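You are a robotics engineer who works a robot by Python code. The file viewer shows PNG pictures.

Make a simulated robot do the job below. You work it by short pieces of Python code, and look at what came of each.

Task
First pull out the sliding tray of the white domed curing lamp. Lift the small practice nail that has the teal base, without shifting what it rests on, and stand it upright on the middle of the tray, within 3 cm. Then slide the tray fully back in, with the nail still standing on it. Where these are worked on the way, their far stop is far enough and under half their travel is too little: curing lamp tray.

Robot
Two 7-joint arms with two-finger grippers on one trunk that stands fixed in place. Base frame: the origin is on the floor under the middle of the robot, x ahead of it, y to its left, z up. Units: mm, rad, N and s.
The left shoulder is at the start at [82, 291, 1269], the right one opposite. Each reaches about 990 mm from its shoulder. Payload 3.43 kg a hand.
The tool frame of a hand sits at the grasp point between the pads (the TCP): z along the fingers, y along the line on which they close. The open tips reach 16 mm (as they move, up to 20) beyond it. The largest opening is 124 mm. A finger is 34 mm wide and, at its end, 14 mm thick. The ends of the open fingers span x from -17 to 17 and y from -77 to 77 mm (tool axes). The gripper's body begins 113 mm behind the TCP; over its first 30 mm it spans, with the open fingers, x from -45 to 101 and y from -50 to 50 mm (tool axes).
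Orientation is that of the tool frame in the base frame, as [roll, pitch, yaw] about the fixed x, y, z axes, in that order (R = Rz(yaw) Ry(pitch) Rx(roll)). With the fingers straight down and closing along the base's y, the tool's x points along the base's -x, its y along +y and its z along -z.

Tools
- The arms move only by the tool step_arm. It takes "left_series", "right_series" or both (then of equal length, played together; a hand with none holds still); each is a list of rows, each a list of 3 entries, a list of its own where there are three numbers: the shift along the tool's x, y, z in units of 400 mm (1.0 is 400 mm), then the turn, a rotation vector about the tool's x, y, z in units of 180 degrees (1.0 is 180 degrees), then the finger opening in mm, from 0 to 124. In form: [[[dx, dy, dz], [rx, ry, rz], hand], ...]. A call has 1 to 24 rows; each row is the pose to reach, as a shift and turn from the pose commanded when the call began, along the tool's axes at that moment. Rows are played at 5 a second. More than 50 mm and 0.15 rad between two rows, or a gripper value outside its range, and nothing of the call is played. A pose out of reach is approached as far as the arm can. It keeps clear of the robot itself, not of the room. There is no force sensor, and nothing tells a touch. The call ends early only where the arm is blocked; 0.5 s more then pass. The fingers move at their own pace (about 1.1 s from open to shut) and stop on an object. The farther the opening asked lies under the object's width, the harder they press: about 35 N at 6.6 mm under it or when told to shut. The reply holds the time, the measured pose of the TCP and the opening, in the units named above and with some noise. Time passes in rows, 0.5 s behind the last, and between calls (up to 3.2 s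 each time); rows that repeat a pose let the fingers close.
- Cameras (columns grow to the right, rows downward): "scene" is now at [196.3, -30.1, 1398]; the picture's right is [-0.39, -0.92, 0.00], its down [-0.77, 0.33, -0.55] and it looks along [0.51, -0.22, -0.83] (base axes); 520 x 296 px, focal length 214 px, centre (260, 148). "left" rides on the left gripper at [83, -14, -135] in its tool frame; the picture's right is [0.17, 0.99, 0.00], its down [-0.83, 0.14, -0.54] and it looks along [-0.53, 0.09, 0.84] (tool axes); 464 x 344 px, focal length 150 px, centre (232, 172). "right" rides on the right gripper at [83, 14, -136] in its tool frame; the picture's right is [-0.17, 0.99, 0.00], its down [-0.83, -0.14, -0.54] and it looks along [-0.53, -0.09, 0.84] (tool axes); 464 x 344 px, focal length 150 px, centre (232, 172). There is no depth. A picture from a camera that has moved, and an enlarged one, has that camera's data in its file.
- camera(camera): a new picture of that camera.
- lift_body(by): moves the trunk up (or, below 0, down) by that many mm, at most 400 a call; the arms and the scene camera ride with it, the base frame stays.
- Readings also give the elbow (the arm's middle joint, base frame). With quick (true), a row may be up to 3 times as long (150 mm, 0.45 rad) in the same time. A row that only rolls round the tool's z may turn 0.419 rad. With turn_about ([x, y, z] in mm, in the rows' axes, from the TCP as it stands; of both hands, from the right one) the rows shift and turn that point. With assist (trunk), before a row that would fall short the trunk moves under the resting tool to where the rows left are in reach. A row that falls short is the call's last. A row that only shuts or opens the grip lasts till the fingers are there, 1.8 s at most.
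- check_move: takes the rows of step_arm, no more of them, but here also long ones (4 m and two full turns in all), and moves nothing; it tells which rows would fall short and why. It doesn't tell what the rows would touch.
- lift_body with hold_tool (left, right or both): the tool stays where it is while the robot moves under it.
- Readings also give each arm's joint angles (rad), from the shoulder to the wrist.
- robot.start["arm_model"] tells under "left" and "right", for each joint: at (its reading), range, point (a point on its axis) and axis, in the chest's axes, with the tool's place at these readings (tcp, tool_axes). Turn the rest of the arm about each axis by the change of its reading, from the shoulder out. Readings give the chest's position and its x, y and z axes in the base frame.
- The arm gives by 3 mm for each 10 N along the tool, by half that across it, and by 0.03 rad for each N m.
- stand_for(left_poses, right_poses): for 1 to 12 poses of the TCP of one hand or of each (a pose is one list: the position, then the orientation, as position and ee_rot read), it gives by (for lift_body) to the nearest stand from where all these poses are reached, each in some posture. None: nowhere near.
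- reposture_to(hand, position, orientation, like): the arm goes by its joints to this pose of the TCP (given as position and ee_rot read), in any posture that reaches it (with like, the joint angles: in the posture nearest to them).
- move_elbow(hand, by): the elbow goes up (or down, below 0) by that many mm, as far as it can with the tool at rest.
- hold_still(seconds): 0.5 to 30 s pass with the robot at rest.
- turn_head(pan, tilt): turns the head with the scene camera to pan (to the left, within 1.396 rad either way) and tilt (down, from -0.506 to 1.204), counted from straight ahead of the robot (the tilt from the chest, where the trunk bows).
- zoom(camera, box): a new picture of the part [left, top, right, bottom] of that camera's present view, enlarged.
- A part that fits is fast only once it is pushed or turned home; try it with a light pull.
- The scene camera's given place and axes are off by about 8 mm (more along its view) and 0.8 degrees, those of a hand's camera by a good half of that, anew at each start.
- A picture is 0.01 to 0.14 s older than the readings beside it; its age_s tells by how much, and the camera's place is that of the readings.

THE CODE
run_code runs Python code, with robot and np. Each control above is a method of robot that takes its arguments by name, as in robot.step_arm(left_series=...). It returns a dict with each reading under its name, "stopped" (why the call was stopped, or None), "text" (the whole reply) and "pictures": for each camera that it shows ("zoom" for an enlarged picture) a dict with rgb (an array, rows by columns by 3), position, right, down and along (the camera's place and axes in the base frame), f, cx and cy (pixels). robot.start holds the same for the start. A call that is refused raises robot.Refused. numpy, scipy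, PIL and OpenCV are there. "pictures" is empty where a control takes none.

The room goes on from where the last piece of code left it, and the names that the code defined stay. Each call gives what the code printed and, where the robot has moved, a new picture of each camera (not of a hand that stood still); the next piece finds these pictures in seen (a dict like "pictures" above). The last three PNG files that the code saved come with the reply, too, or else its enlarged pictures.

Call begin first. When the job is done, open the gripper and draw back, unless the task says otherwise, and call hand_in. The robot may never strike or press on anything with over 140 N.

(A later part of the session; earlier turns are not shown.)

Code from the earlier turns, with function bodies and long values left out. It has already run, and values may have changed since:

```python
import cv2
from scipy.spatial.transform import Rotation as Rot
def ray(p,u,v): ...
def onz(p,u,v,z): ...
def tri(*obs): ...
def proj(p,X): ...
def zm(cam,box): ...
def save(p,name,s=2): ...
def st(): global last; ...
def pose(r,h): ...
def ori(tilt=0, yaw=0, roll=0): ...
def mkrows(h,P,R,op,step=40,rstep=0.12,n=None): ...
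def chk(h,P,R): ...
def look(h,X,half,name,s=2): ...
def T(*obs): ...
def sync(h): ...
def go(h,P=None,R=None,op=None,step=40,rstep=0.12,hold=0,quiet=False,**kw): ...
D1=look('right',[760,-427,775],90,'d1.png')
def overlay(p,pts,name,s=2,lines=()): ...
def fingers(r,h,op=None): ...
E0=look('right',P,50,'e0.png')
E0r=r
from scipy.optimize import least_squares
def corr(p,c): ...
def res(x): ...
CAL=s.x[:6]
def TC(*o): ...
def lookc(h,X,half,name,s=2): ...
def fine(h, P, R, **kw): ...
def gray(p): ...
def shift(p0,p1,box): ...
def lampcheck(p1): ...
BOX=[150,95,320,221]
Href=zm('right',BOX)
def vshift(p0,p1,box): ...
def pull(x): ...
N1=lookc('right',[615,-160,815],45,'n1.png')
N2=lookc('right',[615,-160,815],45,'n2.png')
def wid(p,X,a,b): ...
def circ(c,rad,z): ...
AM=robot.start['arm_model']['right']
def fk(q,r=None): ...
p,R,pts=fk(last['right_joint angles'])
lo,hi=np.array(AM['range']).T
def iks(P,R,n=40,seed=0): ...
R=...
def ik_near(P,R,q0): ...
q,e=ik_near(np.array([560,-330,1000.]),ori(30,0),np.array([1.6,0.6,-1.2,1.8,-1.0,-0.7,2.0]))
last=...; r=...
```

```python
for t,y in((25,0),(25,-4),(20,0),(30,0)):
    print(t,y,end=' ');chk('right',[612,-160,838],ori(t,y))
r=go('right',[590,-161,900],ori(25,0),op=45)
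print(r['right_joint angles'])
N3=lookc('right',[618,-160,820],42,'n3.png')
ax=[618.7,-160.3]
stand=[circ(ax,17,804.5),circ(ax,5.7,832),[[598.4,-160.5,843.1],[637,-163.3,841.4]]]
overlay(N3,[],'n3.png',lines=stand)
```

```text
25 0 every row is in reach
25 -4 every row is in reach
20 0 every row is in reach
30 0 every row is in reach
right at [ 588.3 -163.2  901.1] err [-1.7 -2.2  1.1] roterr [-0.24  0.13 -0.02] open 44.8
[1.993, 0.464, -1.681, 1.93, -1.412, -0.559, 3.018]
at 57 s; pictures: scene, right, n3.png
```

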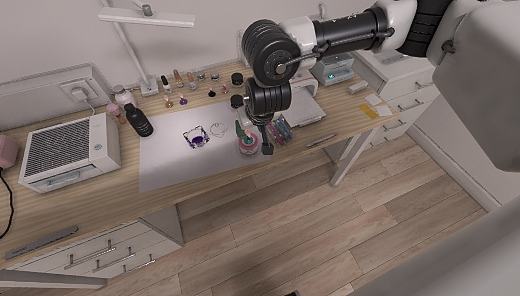

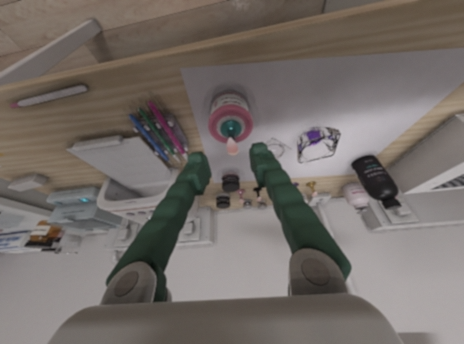

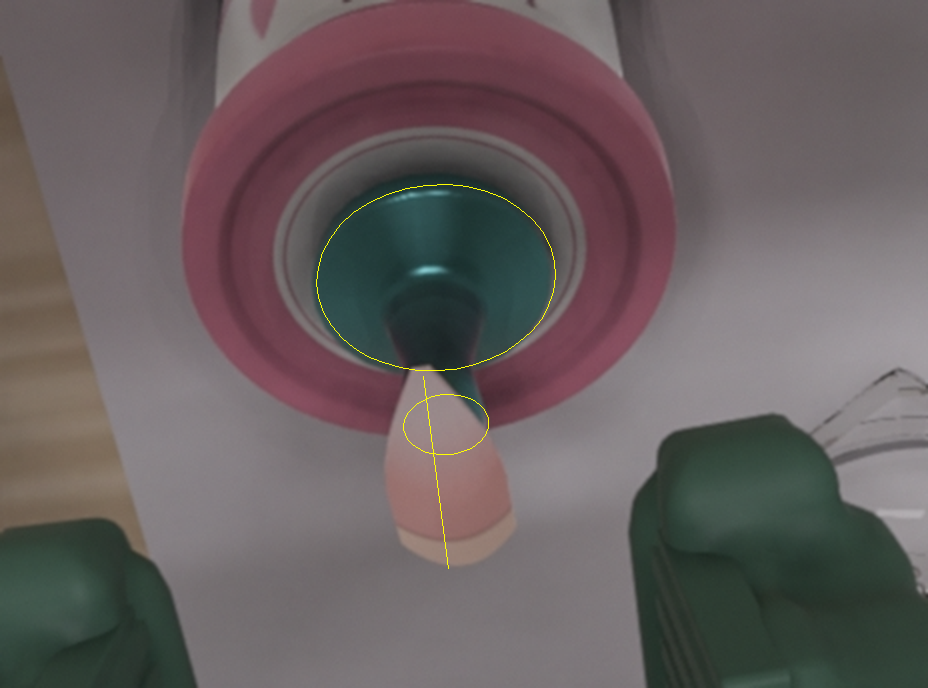

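```python
def intool(p,r,u,v,xt):
    P,R=pose(r,'right');o,d=ray(p,u/2,v/2);o=R.inv().apply(o-P);d=R.inv().apply(d);return (o+d*(xt-o[0])/d[0]).round(1)
E0c=corr(E0,CAL);D1c=corr(D1,CAL)
print('closed');
for uv in((282,152),(365,150),(385,180),(228,215),(235,265),(440,140),(530,117),(590,190),(415,212)): print(uv,intool(E0c,E0r,*uv,17))
print('pad',intool(E0c,E0r,275,388,12),intool(E0c,E0r,525,357,12),intool(E0c,E0r,334,575,-12),intool(E0c,E0r,553,548,-12),intool(E0c,E0r,446,378,-12))
print('open');
for uv in((110,385),(70,393),(780,285),(835,283)): print(uv,intool(D1c,E0r,*uv,17))
print('45');
for uv in((665,435),(775,415),(840,500),(110,520),(632,505)): print(uv,intool(N3,last,*uv,17))
r=robot.move_elbow(hand='right',by=-90);last=r;print(r['right_joint angles'],r['right_elbow'],r['right_position'],r['right_ee_rot'])
```

```text
closed
(282, 152) [ 17.  -16.2  25.2]
(365, 150) [17.  -5.4 22.1]
(385, 180) [17.  -2.4 12.5]
(228, 215) [ 17.  -20.6   9.2]
(235, 265) [ 17.  -17.8  -3.6]
(440, 140) [17.   3.8 21.8]
(530, 117) [17.  14.9 24.7]
(590, 190) [17.  20.8  2.4]
(415, 212) [17.   1.5  3.1]
pad [ 12.  -12.4 -21.2] [ 12.   12.4 -21.5] [-12.  -11.5 -21.8] [-12.   12.1 -21.6] [-12.   -0.1  13.8]
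open
(110, 385) [ 17.  -72.2  17.7]
(70, 393) [ 17.  -81.2  16.5]
(780, 285) [17.  73.3 18.7]
(835, 283) [17.  83.1 15.6]
45
(665, 435) [17.  28.8 24.2]
(775, 415) [17.  40.  25.2]
(840, 500) [17.  42.5  3.6]
(110, 520) [ 17.  -28.9  23.2]
(632, 505) [17.  24.2  8.8]
[1.944, 0.469, -1.628, 1.922, -1.445, -0.583, 2.998] [434.8, -433.6, 1226.7] [588.7, -163.1, 900.9] [-3.137, 0.434, -3.14]
at 58 s; pictures: scene
```

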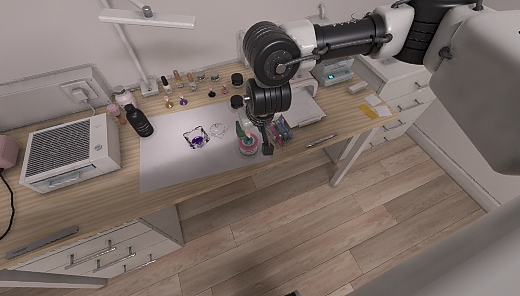

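```python
sync('right')
RG=ori(25,0);zt=RG.apply([0,0,1]);Cn=np.array([618.7,-160.4,823.]);PG=Cn-14*zt
r=go('right',PG-35*zt,RG,op=40,step=15)
r=go('right',PG-12*zt,step=8)
print(r['right_joint angles'])
N4=lookc('right',[618,-160,822],42,'n4.png')
P,R=pose(r,'right')
overlay(N4,[P+R.apply([0,0,14]),Cn],'n4.png',lines=stand+[[P+R.apply([x,0,z]) for x,z in((12,-21),(12,14),(-12,14),(-12,-21))]])
SJ0=look('scene',[615,-160,790],44,'sj.png')
```

```text
right at [ 598.2 -159.8  865.7] err [ 0.2  0.6 -1.7] roterr [0.03 0.02 0.05] open 39.9
right at [ 609.9 -159.7  847. ] err [2.2 0.7 0.4] roterr [0.13 0.02 0.1 ] open 39.9
[1.897, 0.452, -1.737, 1.785, -1.237, -0.628, 2.843]
at 60 s; pictures: scene, right, n4.png, sj.png
```

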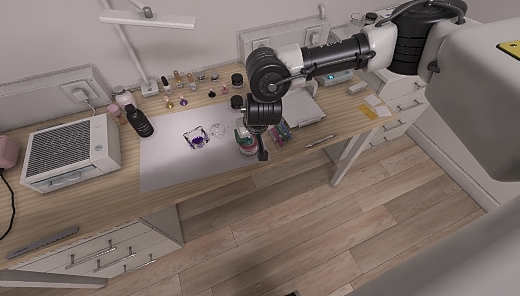

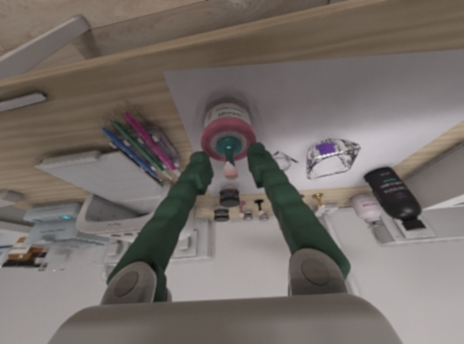

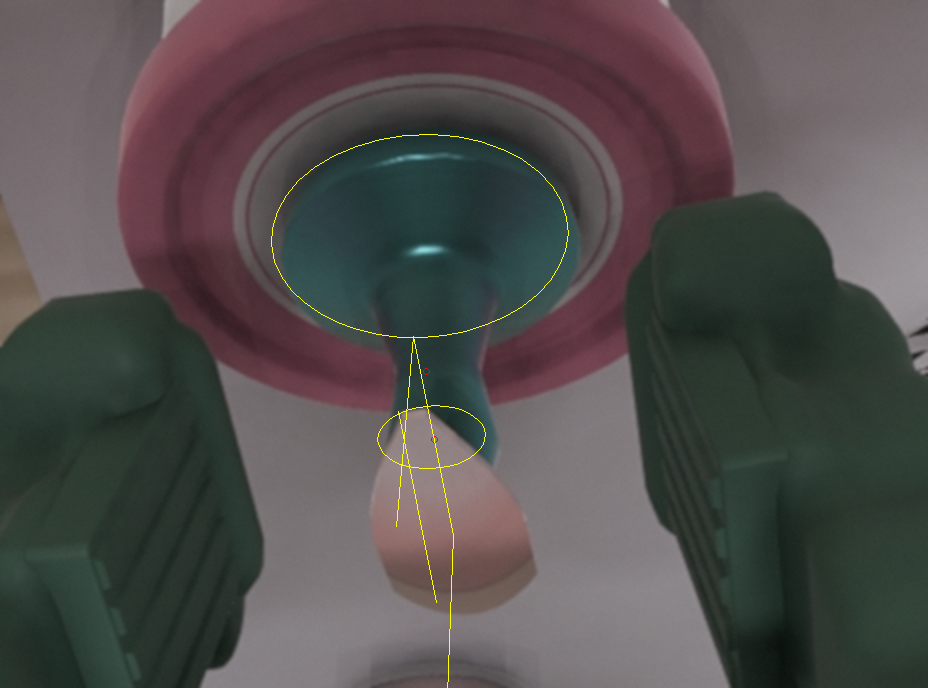

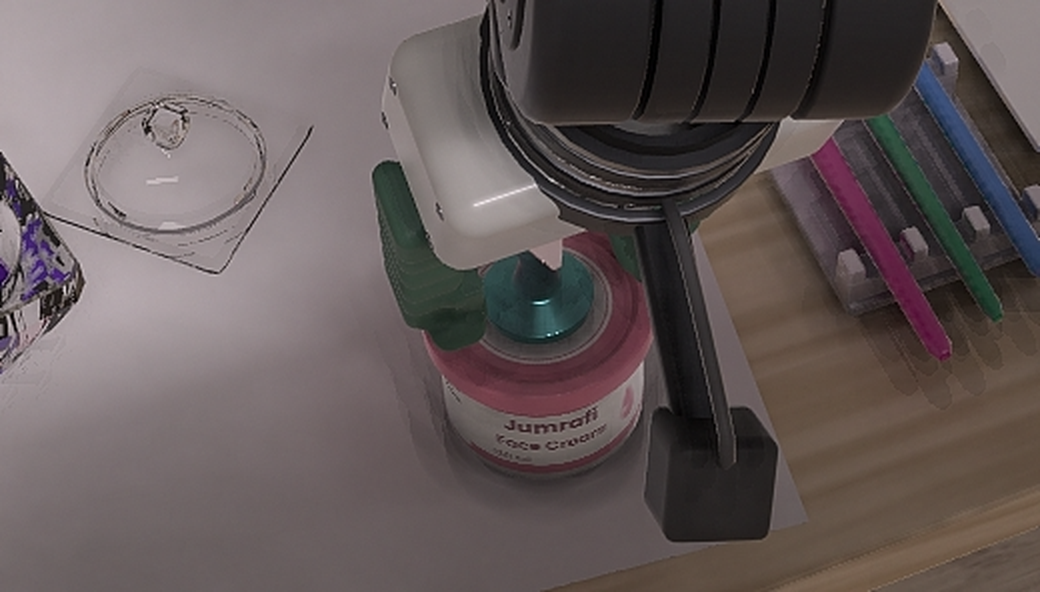

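```python
PG=PG+[0,0.5,0]
r=go('right',PG,step=4)
r=go('right',op=20,hold=1)
BN=[185,105,275,205]
N5=corr(zm('right',BN),CAL)
P,R=pose(r,'right')
overlay(N5,[P+R.apply([0,0,14])],'n5.png',lines=stand+[[P+R.apply([x,0,z]) for x,z in((12,14),(-12,14))]])
```

```text
right at [ 613.4 -159.4  836.3] err [0.6 0.5 0.6] roterr [0.13 0.02 0.1 ] open 39.9
right at [ 613.3 -159.3  836.4] err [0.5 0.6 0.7] roterr [0.13 0.02 0.1 ] open 20.0
at 62 s; pictures: scene, right, n5.png
```

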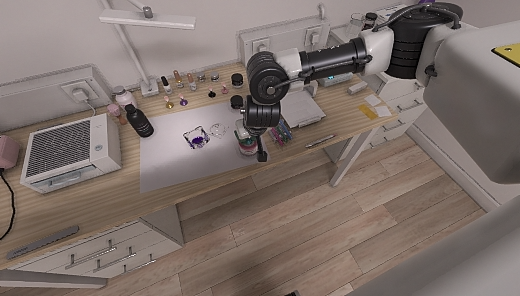

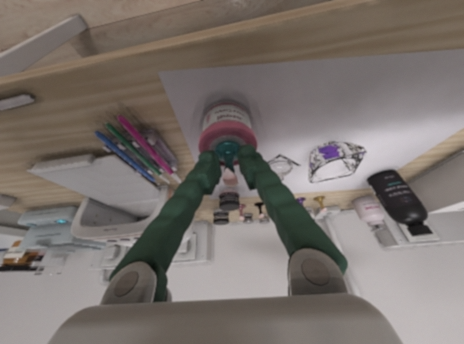

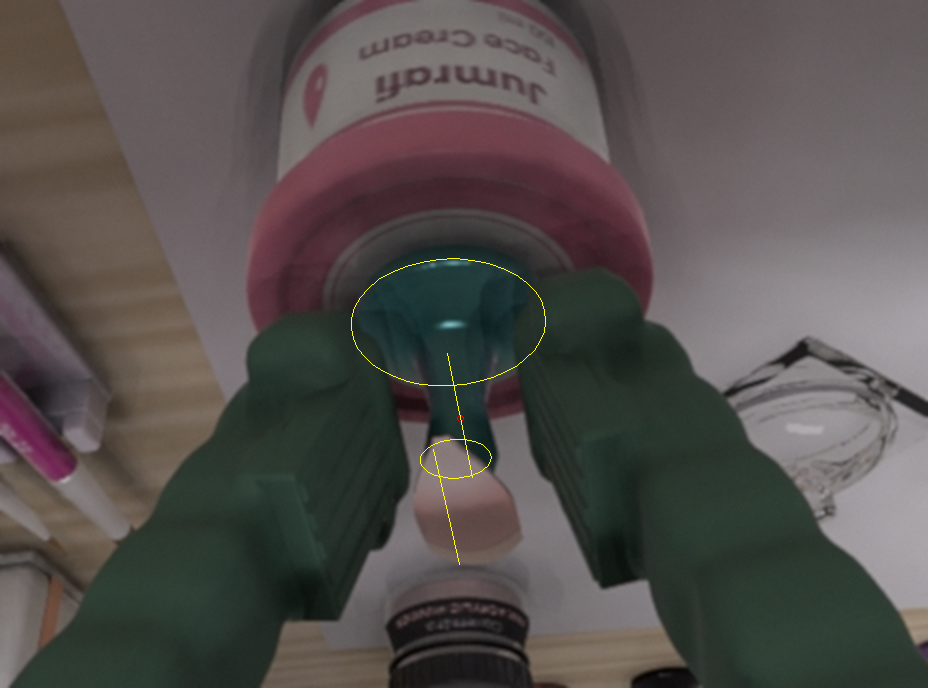

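```python
r=go('right',op=14,hold=1)
r=go('right',op=6,hold=2)
N6=corr(zm('right',BN),CAL);save(N6,'n6.png');N6r=r
r=go('right',PG+[0,0,8],step=2.5)
N7=corr(zm('right',BN),CAL);save(N7,'n7.png')
```

```text
right at [ 613.3 -159.3  836.4] err [0.5 0.6 0.7] roterr [0.13 0.02 0.1 ] open 14.0
right at [ 613.3 -159.2  836.3] err [0.5 0.7 0.6] roterr [0.13 0.02 0.1 ] open 10.0
right at [ 614.  -159.9  842.6] err [ 1.2  0.  -1.1] roterr [0.13 0.02 0.1 ] open 10.0
at 65 s; pictures: scene, right, n6.png, n7.png
```

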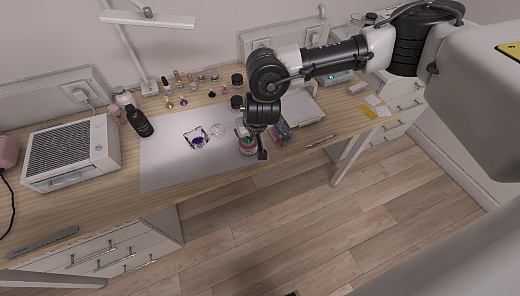

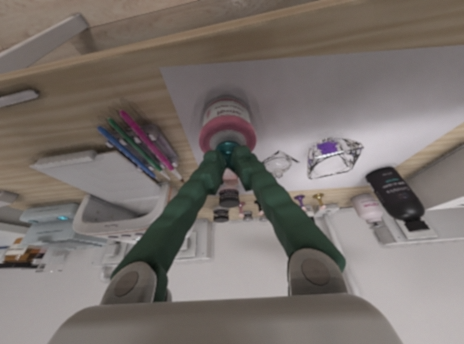

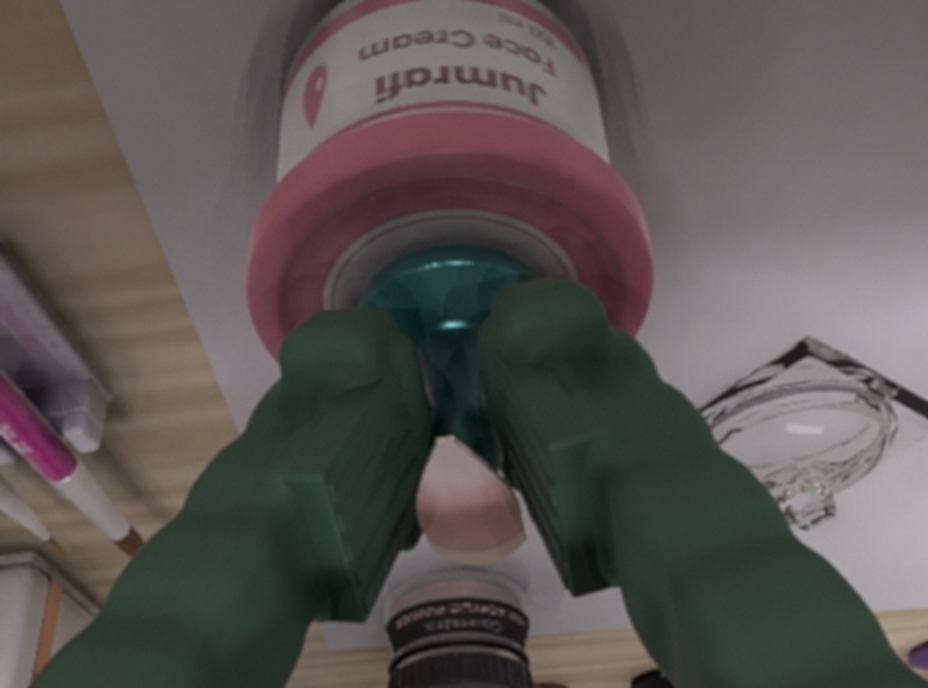

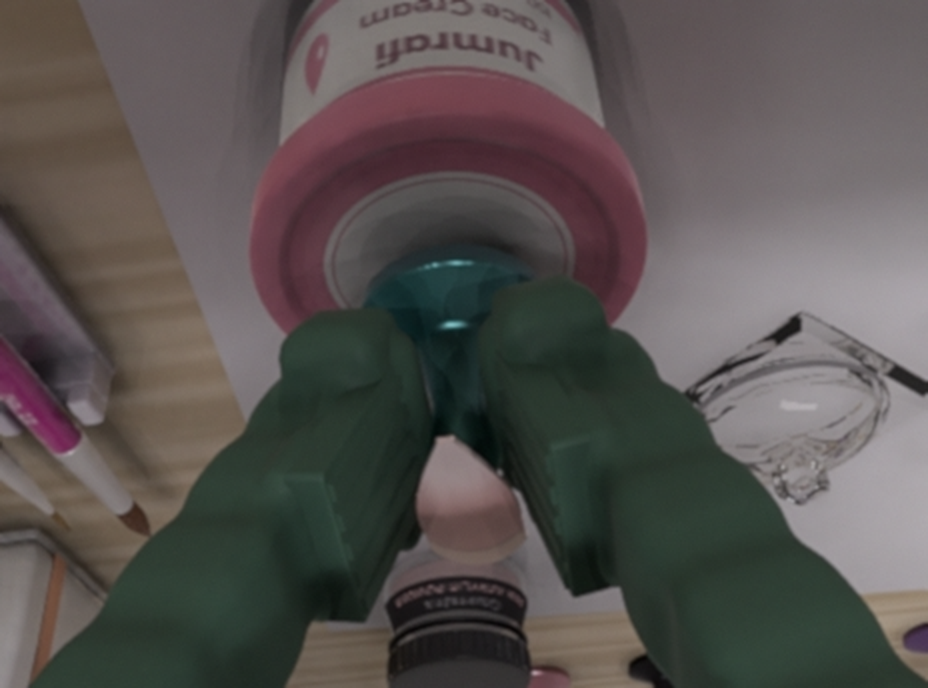

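```python
print('label',T((N1,418,278),(N2,418,261)))
chk('right',[718.5,-427,796],RG)
r=go('right',PG+[0,0,45],step=10)
r=go('right',[690,-427,880],step=20)
r=go('right',[718,-427,825],step=10)
print(r['right_joint angles'])
Q1=corr(zm('right',BN),CAL);save(Q1,'q1.png')
Q2=lookc('right',[715,-427,760],125,'q2.png')
trayL=[[[641.4,-510.3,760.3],[640,-343.9,760.3],[807.4,-342.9,760.3],[809.6,-510.5,760.3],[641.4,-510.3,760.3]],circ([724.5,-427],17,760.3)]
overlay(Q2,[],'q2.png',lines=trayL)
Q3=look('scene',[720,-427,780],44,'q3.png')
```

```text
label (array([ 616.6, -161.7,  800.3]), [0.3, 0.3])
every row is in reach
right at [ 614.1 -161.2  880.5] err [ 1.3 -1.3 -0.2] roterr [ 0.13  0.02 -0.03] open 10.0
right at [ 690.5 -426.4  881.6] err [0.5 0.6 1.6] roterr [0.13 0.02 0.1 ] open 10.0
right at [ 719.1 -425.2  823.7] err [ 1.1  1.8 -1.3] roterr [ 0.08 -0.1  -0.05] open 10.0
[1.874, 0.84, -1.73, 1.37, -0.85, -0.279, 2.03]
at 72 s; pictures: scene, right, q1.png, q2.png, q3.png
```

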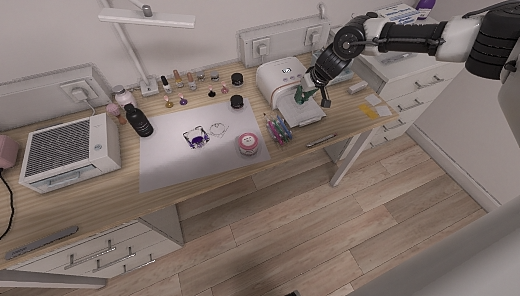

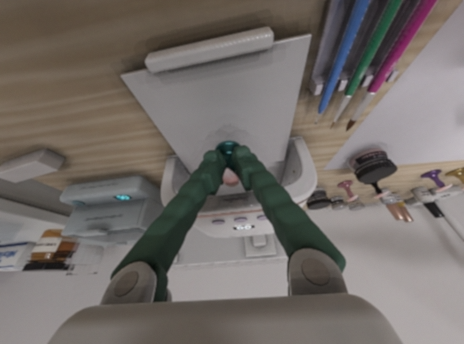

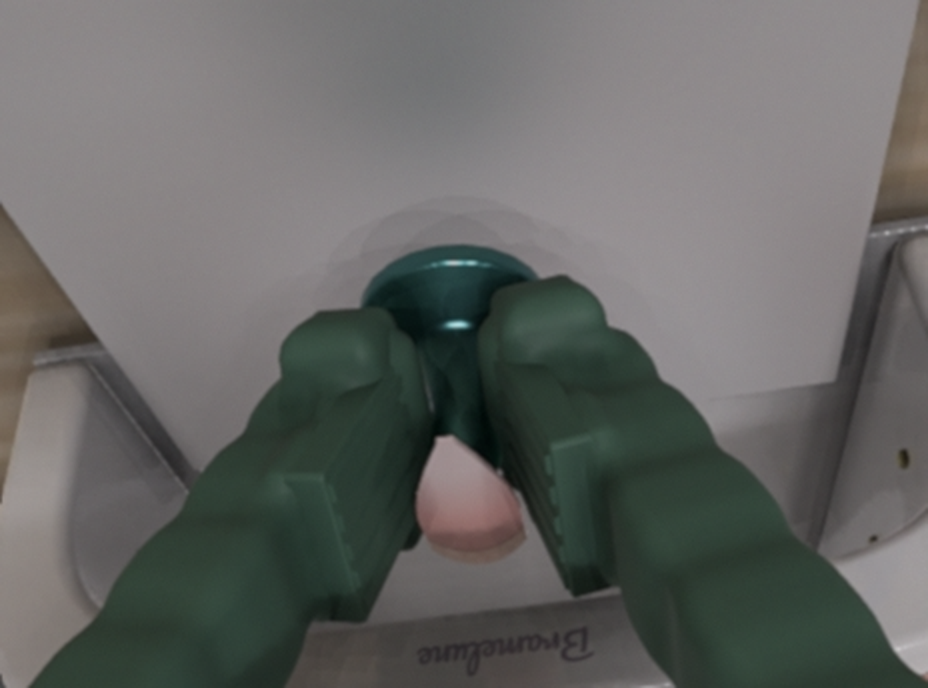

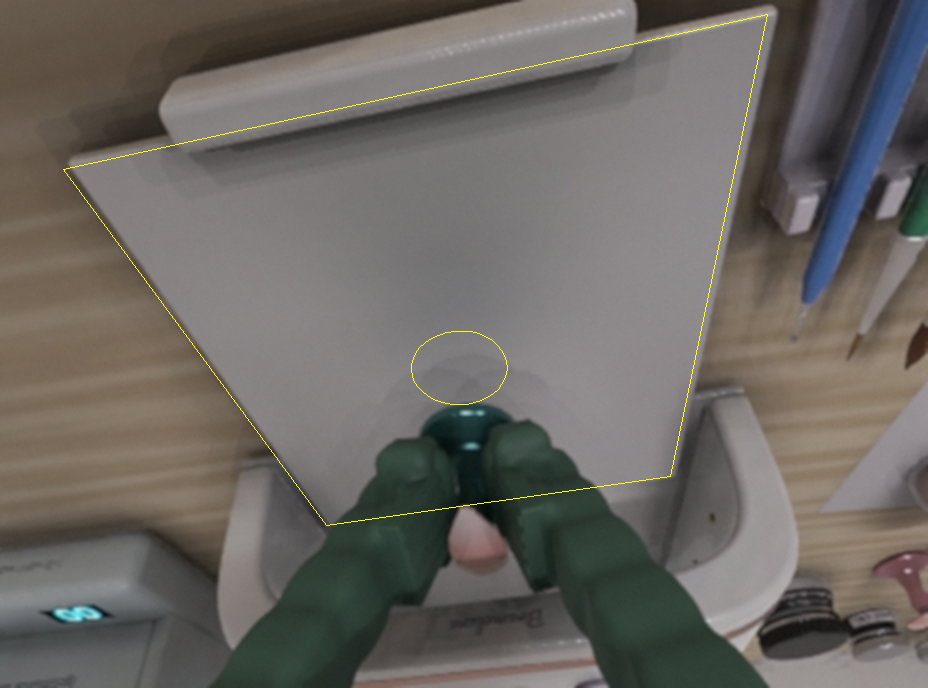

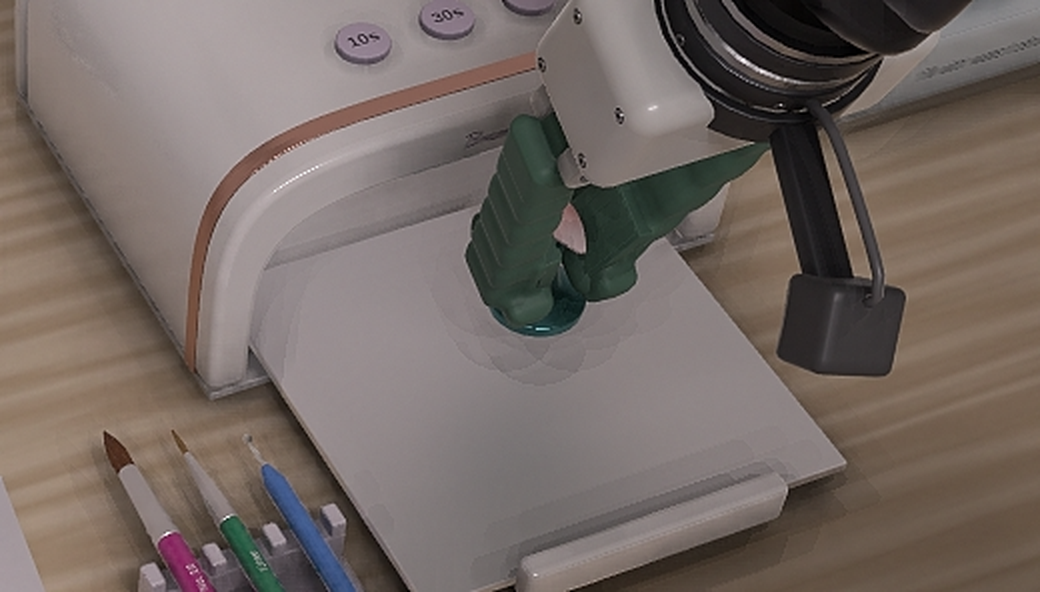

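```python
r=go('right',[717.5,-427,803],step=5)
Q4=corr(zm('right',BN),CAL);save(Q4,'q4.png')
r=go('right',[717.5,-427,797],step=2)
Q5=corr(zm('right',BN),CAL);save(Q5,'q5.png')
Q6=look('scene',[720,-427,770],44,'q6.png')
```

```text
right at [ 719.5 -427.2  803.8] err [ 2.  -0.2  0.8] roterr [ 0.08 -0.1  -0.05] open 10.0
right at [ 719.4 -426.3  797.7] err [1.9 0.7 0.7] roterr [ 0.08 -0.15  0.  ] open 10.0
at 74 s; pictures: scene, right, q4.png, q5.png, q6.png
```

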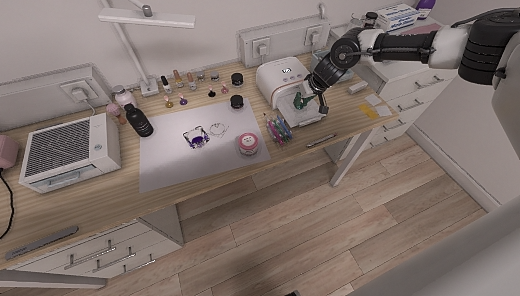

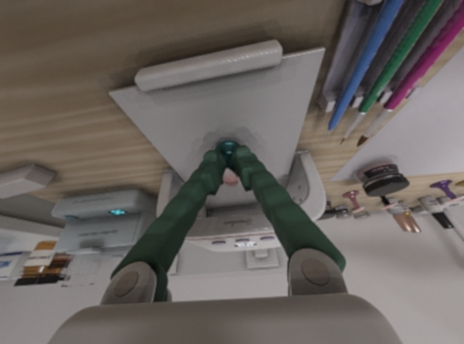

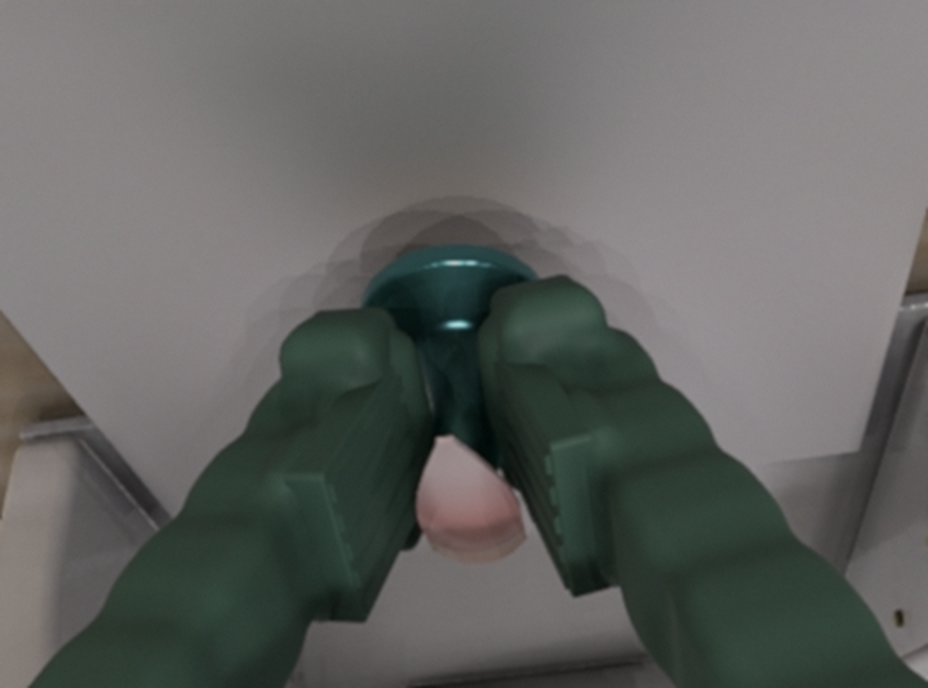

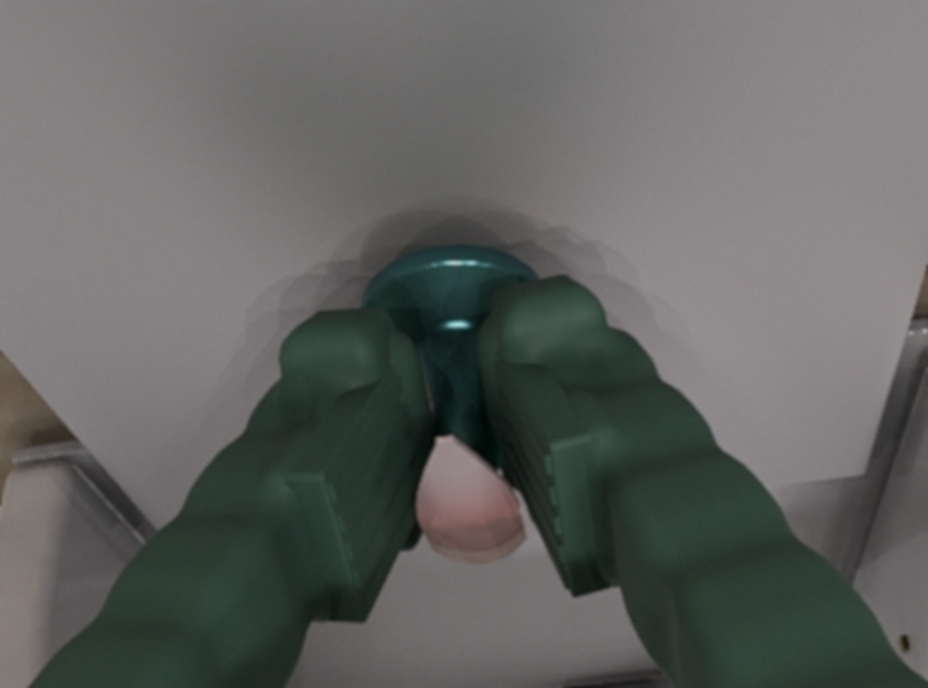

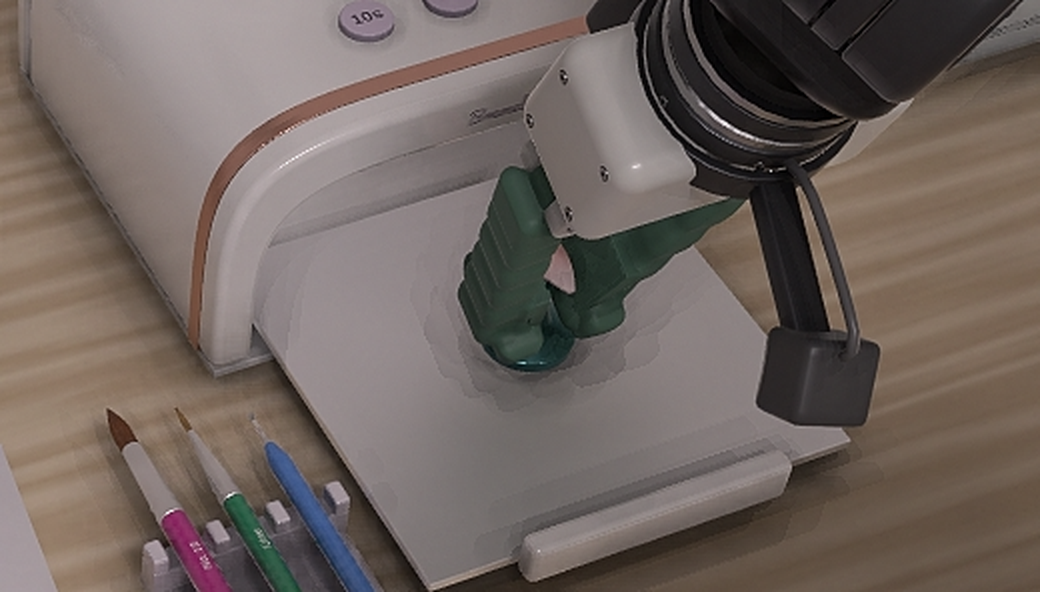

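```python
def sub(p0,p1,box):
    l,t,r_,b=box;a=gray(p0)[t:b,l:r_];c=gray(p1)[t:b,l:r_]
    w=np.eye(2,3,dtype=np.float32)
    try:
        cc,w=cv2.findTransformECC(a,c,w,cv2.MOTION_TRANSLATION,(3,100,1e-5),None,3);return w[:,2].round(2)
    except Exception as e: return None
prev=Q5
for z in (796,795):
    r=go('right',[717.5,-427,z],step=1)
    q=corr(zm('right',BN),CAL)
    print(' nail',sub(prev,q,(200,115,250,145)),'tip',sub(prev,q,(212,215,255,270)),'bg',sub(prev,q,(0,200,60,260)));prev=q
save(q,'q7.png')
```

```text
right at [ 719.2 -425.5  794.9] err [ 1.7  1.5 -1.1] roterr [ 0.08 -0.15  0.  ] open 10.0
 nail [0.   0.06] tip [ 0.03 -0.02] bg [0.16 1.55]
right at [ 718.3 -426.1  794.2] err [ 0.8  0.9 -0.8] roterr [ 0.08 -0.15  0.  ] open 10.0
 nail [0.05 0.06] tip [0. 0.] bg [-0.8   1.07]
at 75 s; pictures: scene, q7.png
```

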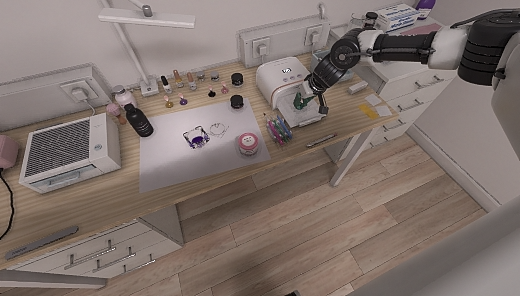

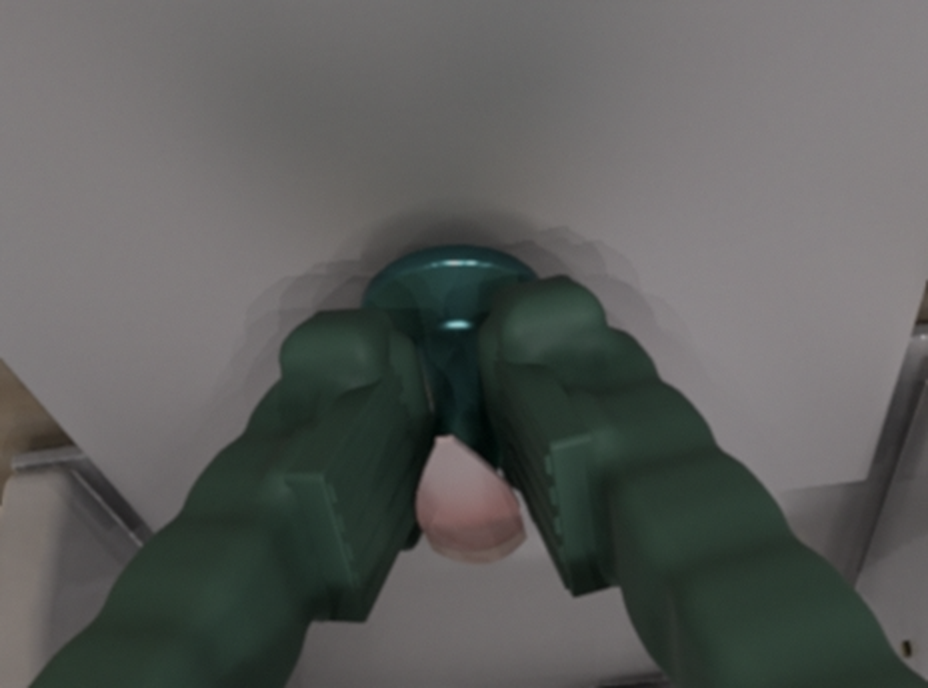

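```python
r=go('right',[717.5,-427,794],step=1)
q=corr(zm('right',BN),CAL)
print(' nail',sub(prev,q,(200,115,250,145)),'tip',sub(prev,q,(212,215,255,270)),'bg',sub(prev,q,(0,200,60,260)));prev=q
save(q,'q7.png')
```

```text
right at [ 719.1 -427.6  794.9] err [ 1.6 -0.6  0.9] roterr [ 0.08 -0.15  0.  ] open 10.0
 nail [0.07 0.11] tip [ 0. -0.] bg [-0.45  2.22]
at 76 s; pictures: scene, q7.png
```

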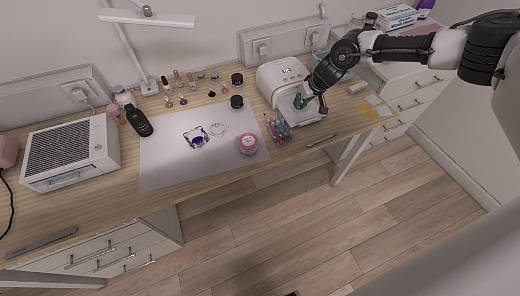

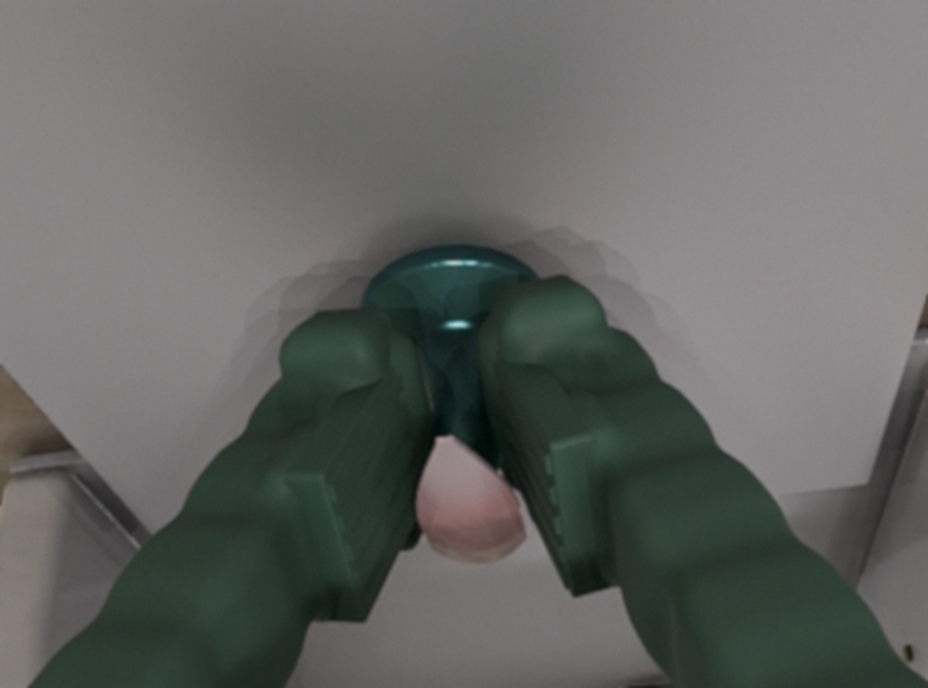

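```python
for z in (793,792,791):
    r=go('right',[717.5,-427,z],step=1)
    q=corr(zm('right',BN),CAL)
    a,b,c=sub(prev,q,(200,115,250,145)),sub(prev,q,(212,215,255,270)),sub(prev,q,(0,200,60,260))
    print(' nail',a,'tip',b,'bg',c);prev=q
    if c[1]<0.9 or abs(b[1])>0.3: break
save(q,'q7.png')
```

```text
right at [ 719.1 -427.6  794.9] err [ 1.6 -0.6  1.9] roterr [ 0.08 -0.15  0.  ] open 10.0
 nail [0.07 0.07] tip [-0.08 -0.02] bg [-0.63  1.22]
right at [ 719.2 -427.6  794.8] err [ 1.7 -0.6  2.8] roterr [ 0.08 -0.15  0.  ] open 10.0
 nail [-0.02  0.  ] tip [-0.01  0.03] bg [-0.01  0.08]
at 76 s; pictures: scene, q7.png
```

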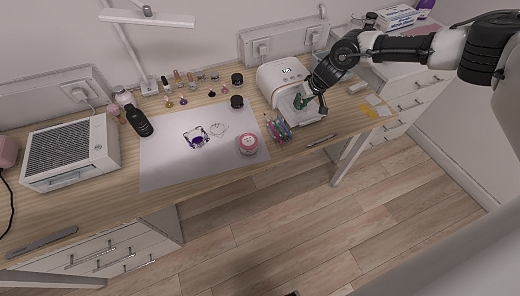

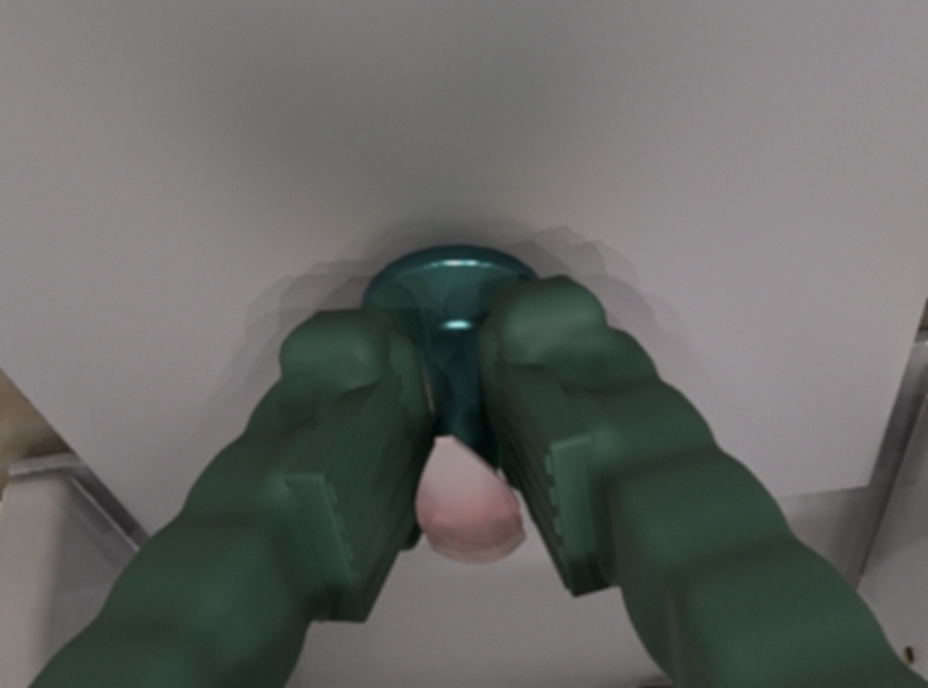

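```python
r=go('right',[717.5,-427,793.2],step=1)
for o in (11,15,22,40): r=go('right',op=o,quiet=True)
print(r['right_opening'])
U1=corr(zm('right',BN),CAL);save(U1,'u1.png')
r=go('right',np.array([717.5,-427,793.2])-60*zt,step=8)
U2=lookc('right',[724,-427,770],110,'u2.png')
U3=look('scene',[720,-427,770],44,'u3.png')
```

```text
right at [ 719.2 -427.6  794.8] err [ 1.7 -0.6  1.6] roterr [ 0.08 -0.15  0.  ] open 10.0
39.9
right at [ 693.5 -426.7  847.2] err [ 1.4  0.3 -0.4] roterr [ 0.08 -0.15 -0.11] open 39.9
at 82 s; pictures: scene, right, u1.png, u2.png, u3.png
```

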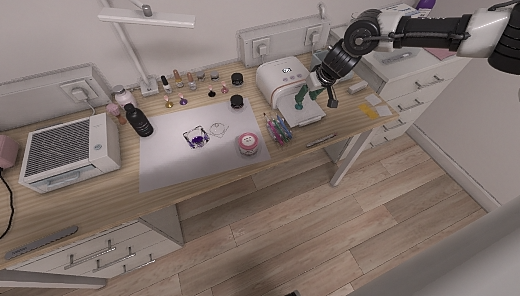

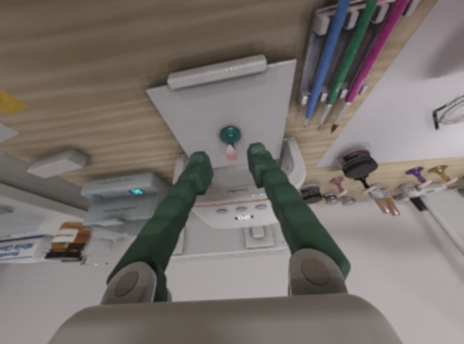

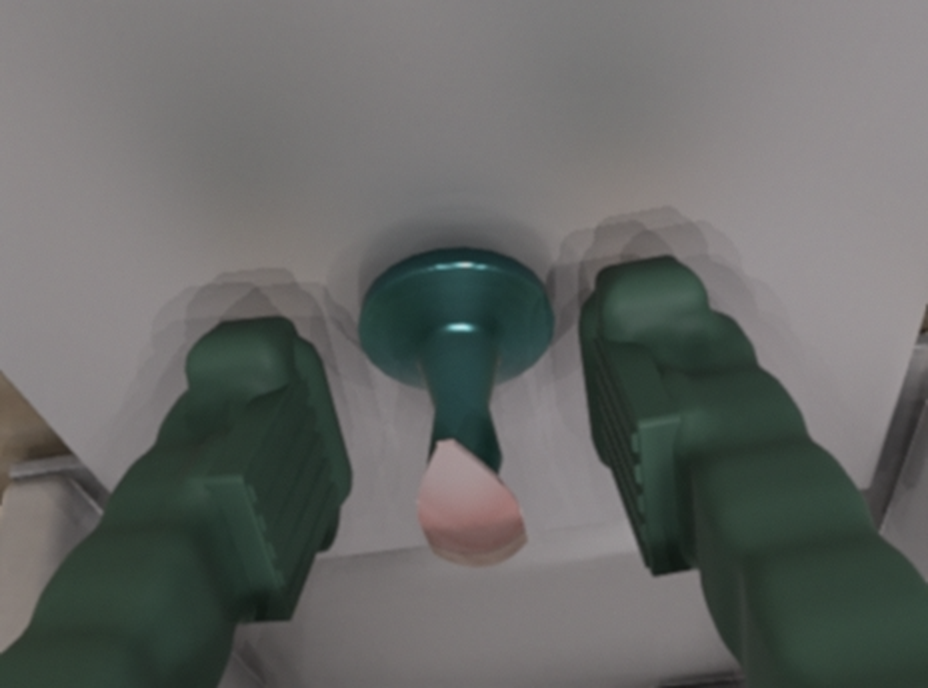

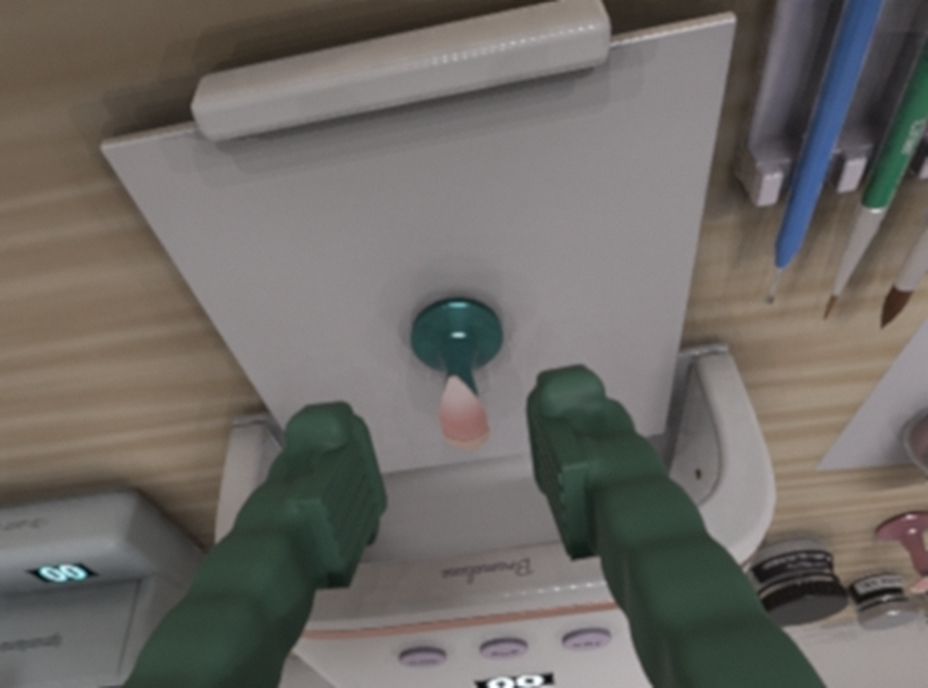

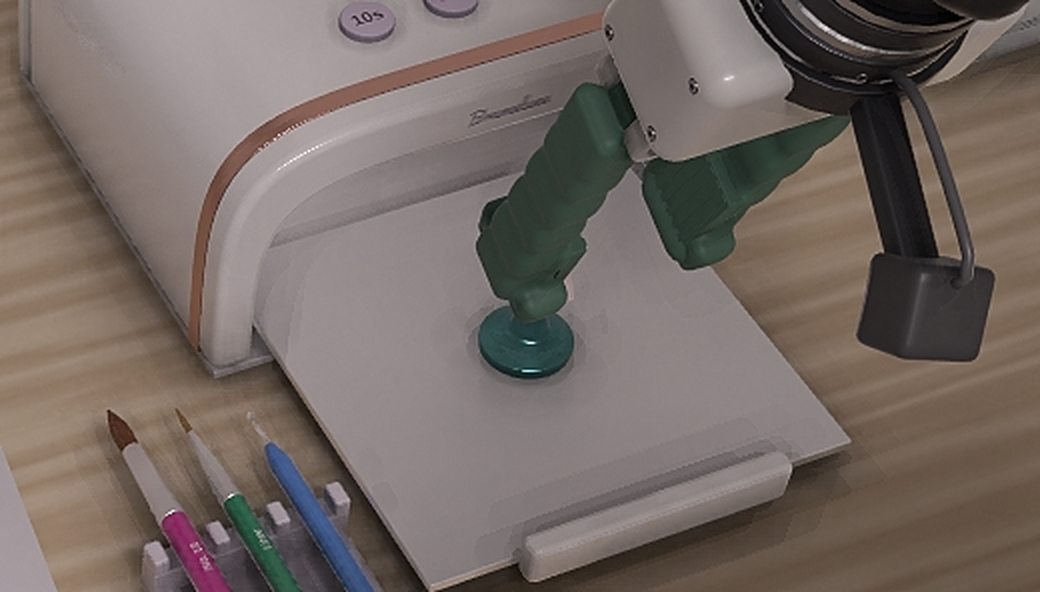

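```python
print('nail',onz(U2,457/2,336/2,764),'corners',onz(U2,103/2,148/2,760),onz(U2,735/2,17/2,760),onz(U2,666/2,433/2,760))
RL=ori(35,0.4)
r=go('right',[630,-427,850],RL,op=116,step=20)
r=go('right',[628,-427,800],step=12)
r=go('right',[629,-427,786],step=5)
print(r['right_joint angles'])
V1=corr(zm('right',BOX),CAL);save(V1,'v1.png')
```

```text
nail [ 723.55821638 -426.14363763  764.        ] corners [ 640.69259187 -508.78223811  760.        ] [ 639.27316868 -344.05183516  760.        ] [ 806.7990524  -341.67021815  760.        ]
right at [ 631.5 -426.5  850.1] err [1.5 0.5 0.1] roterr [-0.17  0.16 -0.03] open 115.8
right at [ 629.9 -426.7  799.9] err [ 1.9  0.3 -0.1] roterr [-0.17  0.16 -0.03] open 115.8
right at [ 631.7 -427.   785.9] err [ 2.7  0.  -0.1] roterr [-0.17  0.16 -0.03] open 115.8
[1.728, 1.072, -1.817, 1.759, -0.471, -0.572, 1.962]
at 86 s; pictures: scene, right, v1.png
```

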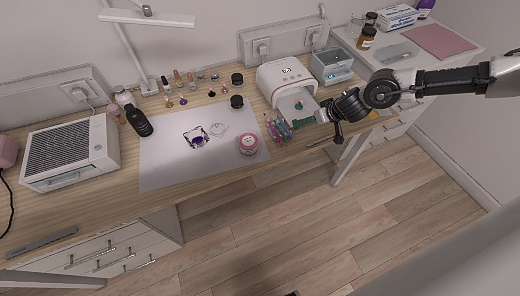

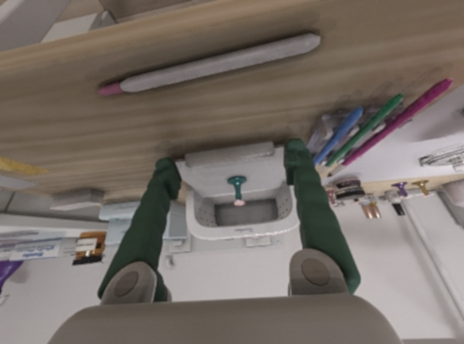

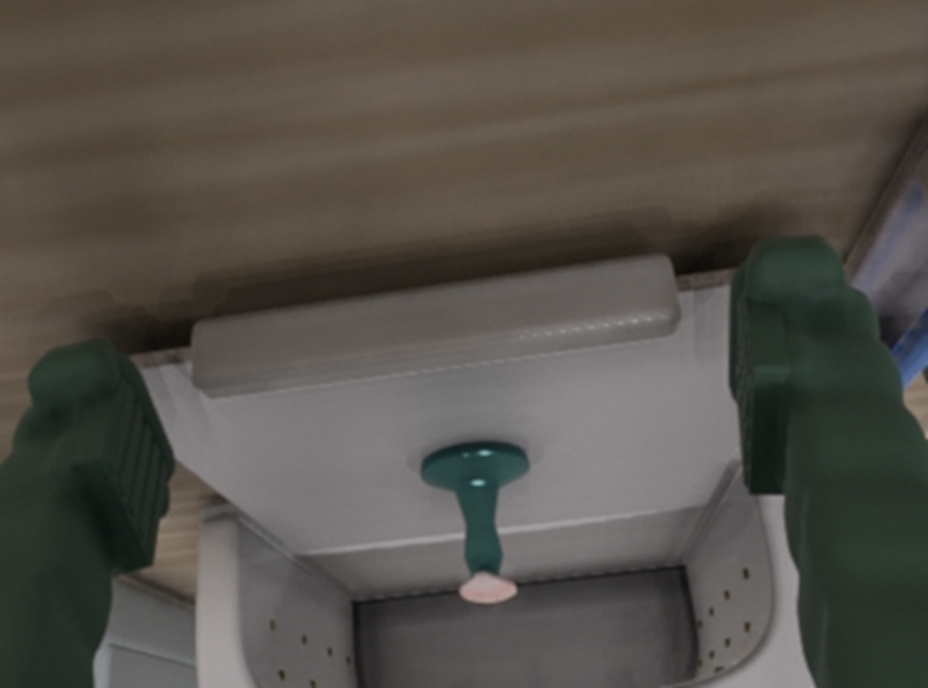

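```python
r=go('right',[629,-427,780],step=3)
r=go('right',op=104,hold=1)
V2=zm('right',BOX);save(V2,'v2.png')
print(sub(Href,V2,(300,135,342,190)),sub(Href,V2,(97,168,130,215)))
```

```text
right at [ 631.2 -428.   780.4] err [ 2.2 -1.   0.4] roterr [-0.17  0.16 -0.03] open 115.8
right at [ 631.2 -428.   780.3] err [ 2.2 -1.   0.3] roterr [-0.17  0.16 -0.03] open 103.8
[ 1.97 -0.54] [ 0.01 -2.43]
at 87 s; pictures: scene, right, v2.png
```

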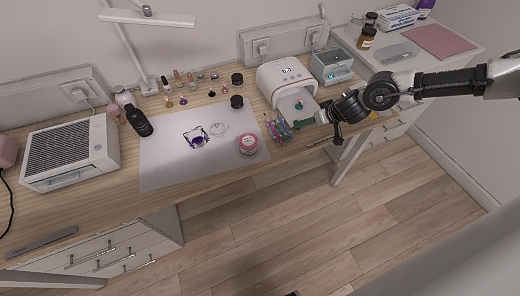

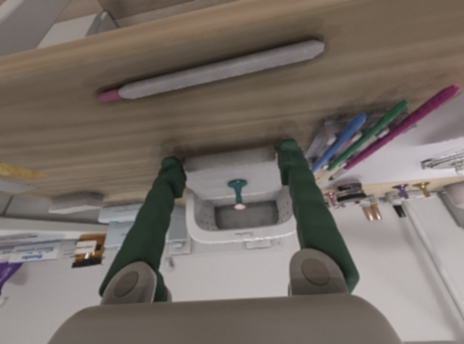

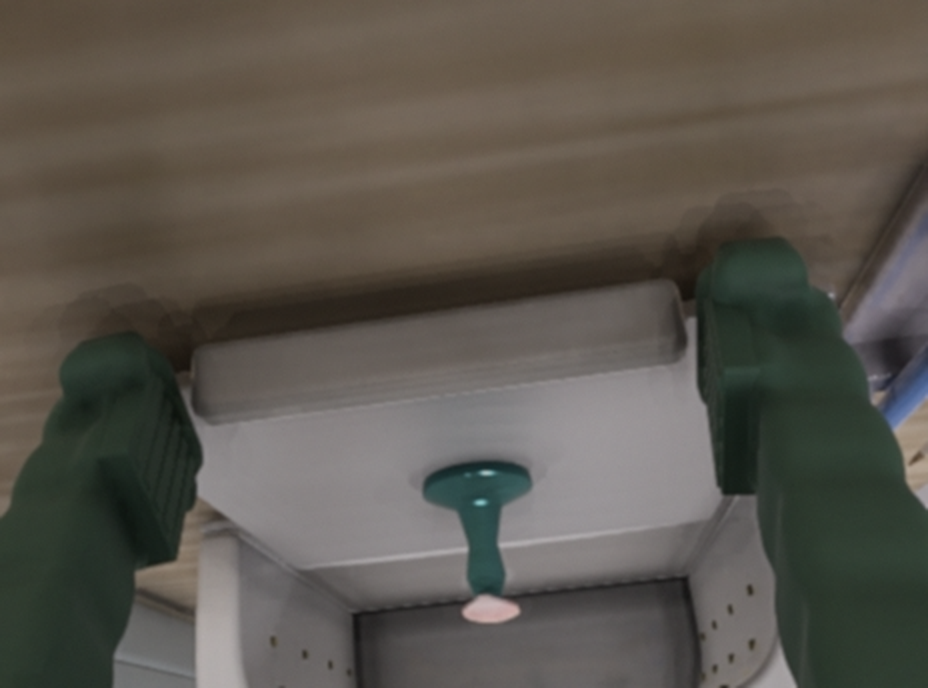

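```python
r=go('right',[629,-426.8,780],op=96,hold=2)
Href2=zm('right',BOX)
def push(x,step=3):
    r=go('right',[x,-426.8+(x-629)*0.007,780],step=step)
    s=look('scene',[750,-430,780],44,'s.png');lc=lampcheck(s)
    h=zm('right',BOX);save(h,'h.png')
    print('   lamp',lc,'grip',vshift(Href2,h,(130,135,320,215)),'nail',shift(Href2,h,(205,225,272,285)))
    return r,lc[0]
push(639,1.5);push(680);r,l=push(725)
```

```text
right at [ 631.1 -427.9  780.3] err [ 2.1 -1.1  0.3] roterr [-0.03 -0.01 -0.21] open 99.9
right at [ 640.3 -426.4  779.4] err [ 1.3  0.3 -0.6] roterr [ 0.03  0.22 -0.12] open 99.9
   lamp (array([-8.6, -0.8,  0. ]), 0.9) grip (0, 1.0) nail ((0, 0), 0.99)
right at [ 681.9 -426.5  780. ] err [ 1.9 -0.1  0. ] roterr [0.02 0.05 0.05] open 99.9
   lamp (array([-9.7, -1. ,  0. ]), 0.82) grip (0, 0.94) nail ((0, 0), 0.95)
right at [ 726.7 -425.7  780.2] err [1.7 0.4 0.2] roterr [ 0.03  0.22 -0.06] open 99.9
   lamp (array([-9.9, -0.7,  0. ]), 0.86) grip (0, 0.87) nail ((0, -1), 0.71)
at 97 s; pictures: scene, right, s.png, h.png
```

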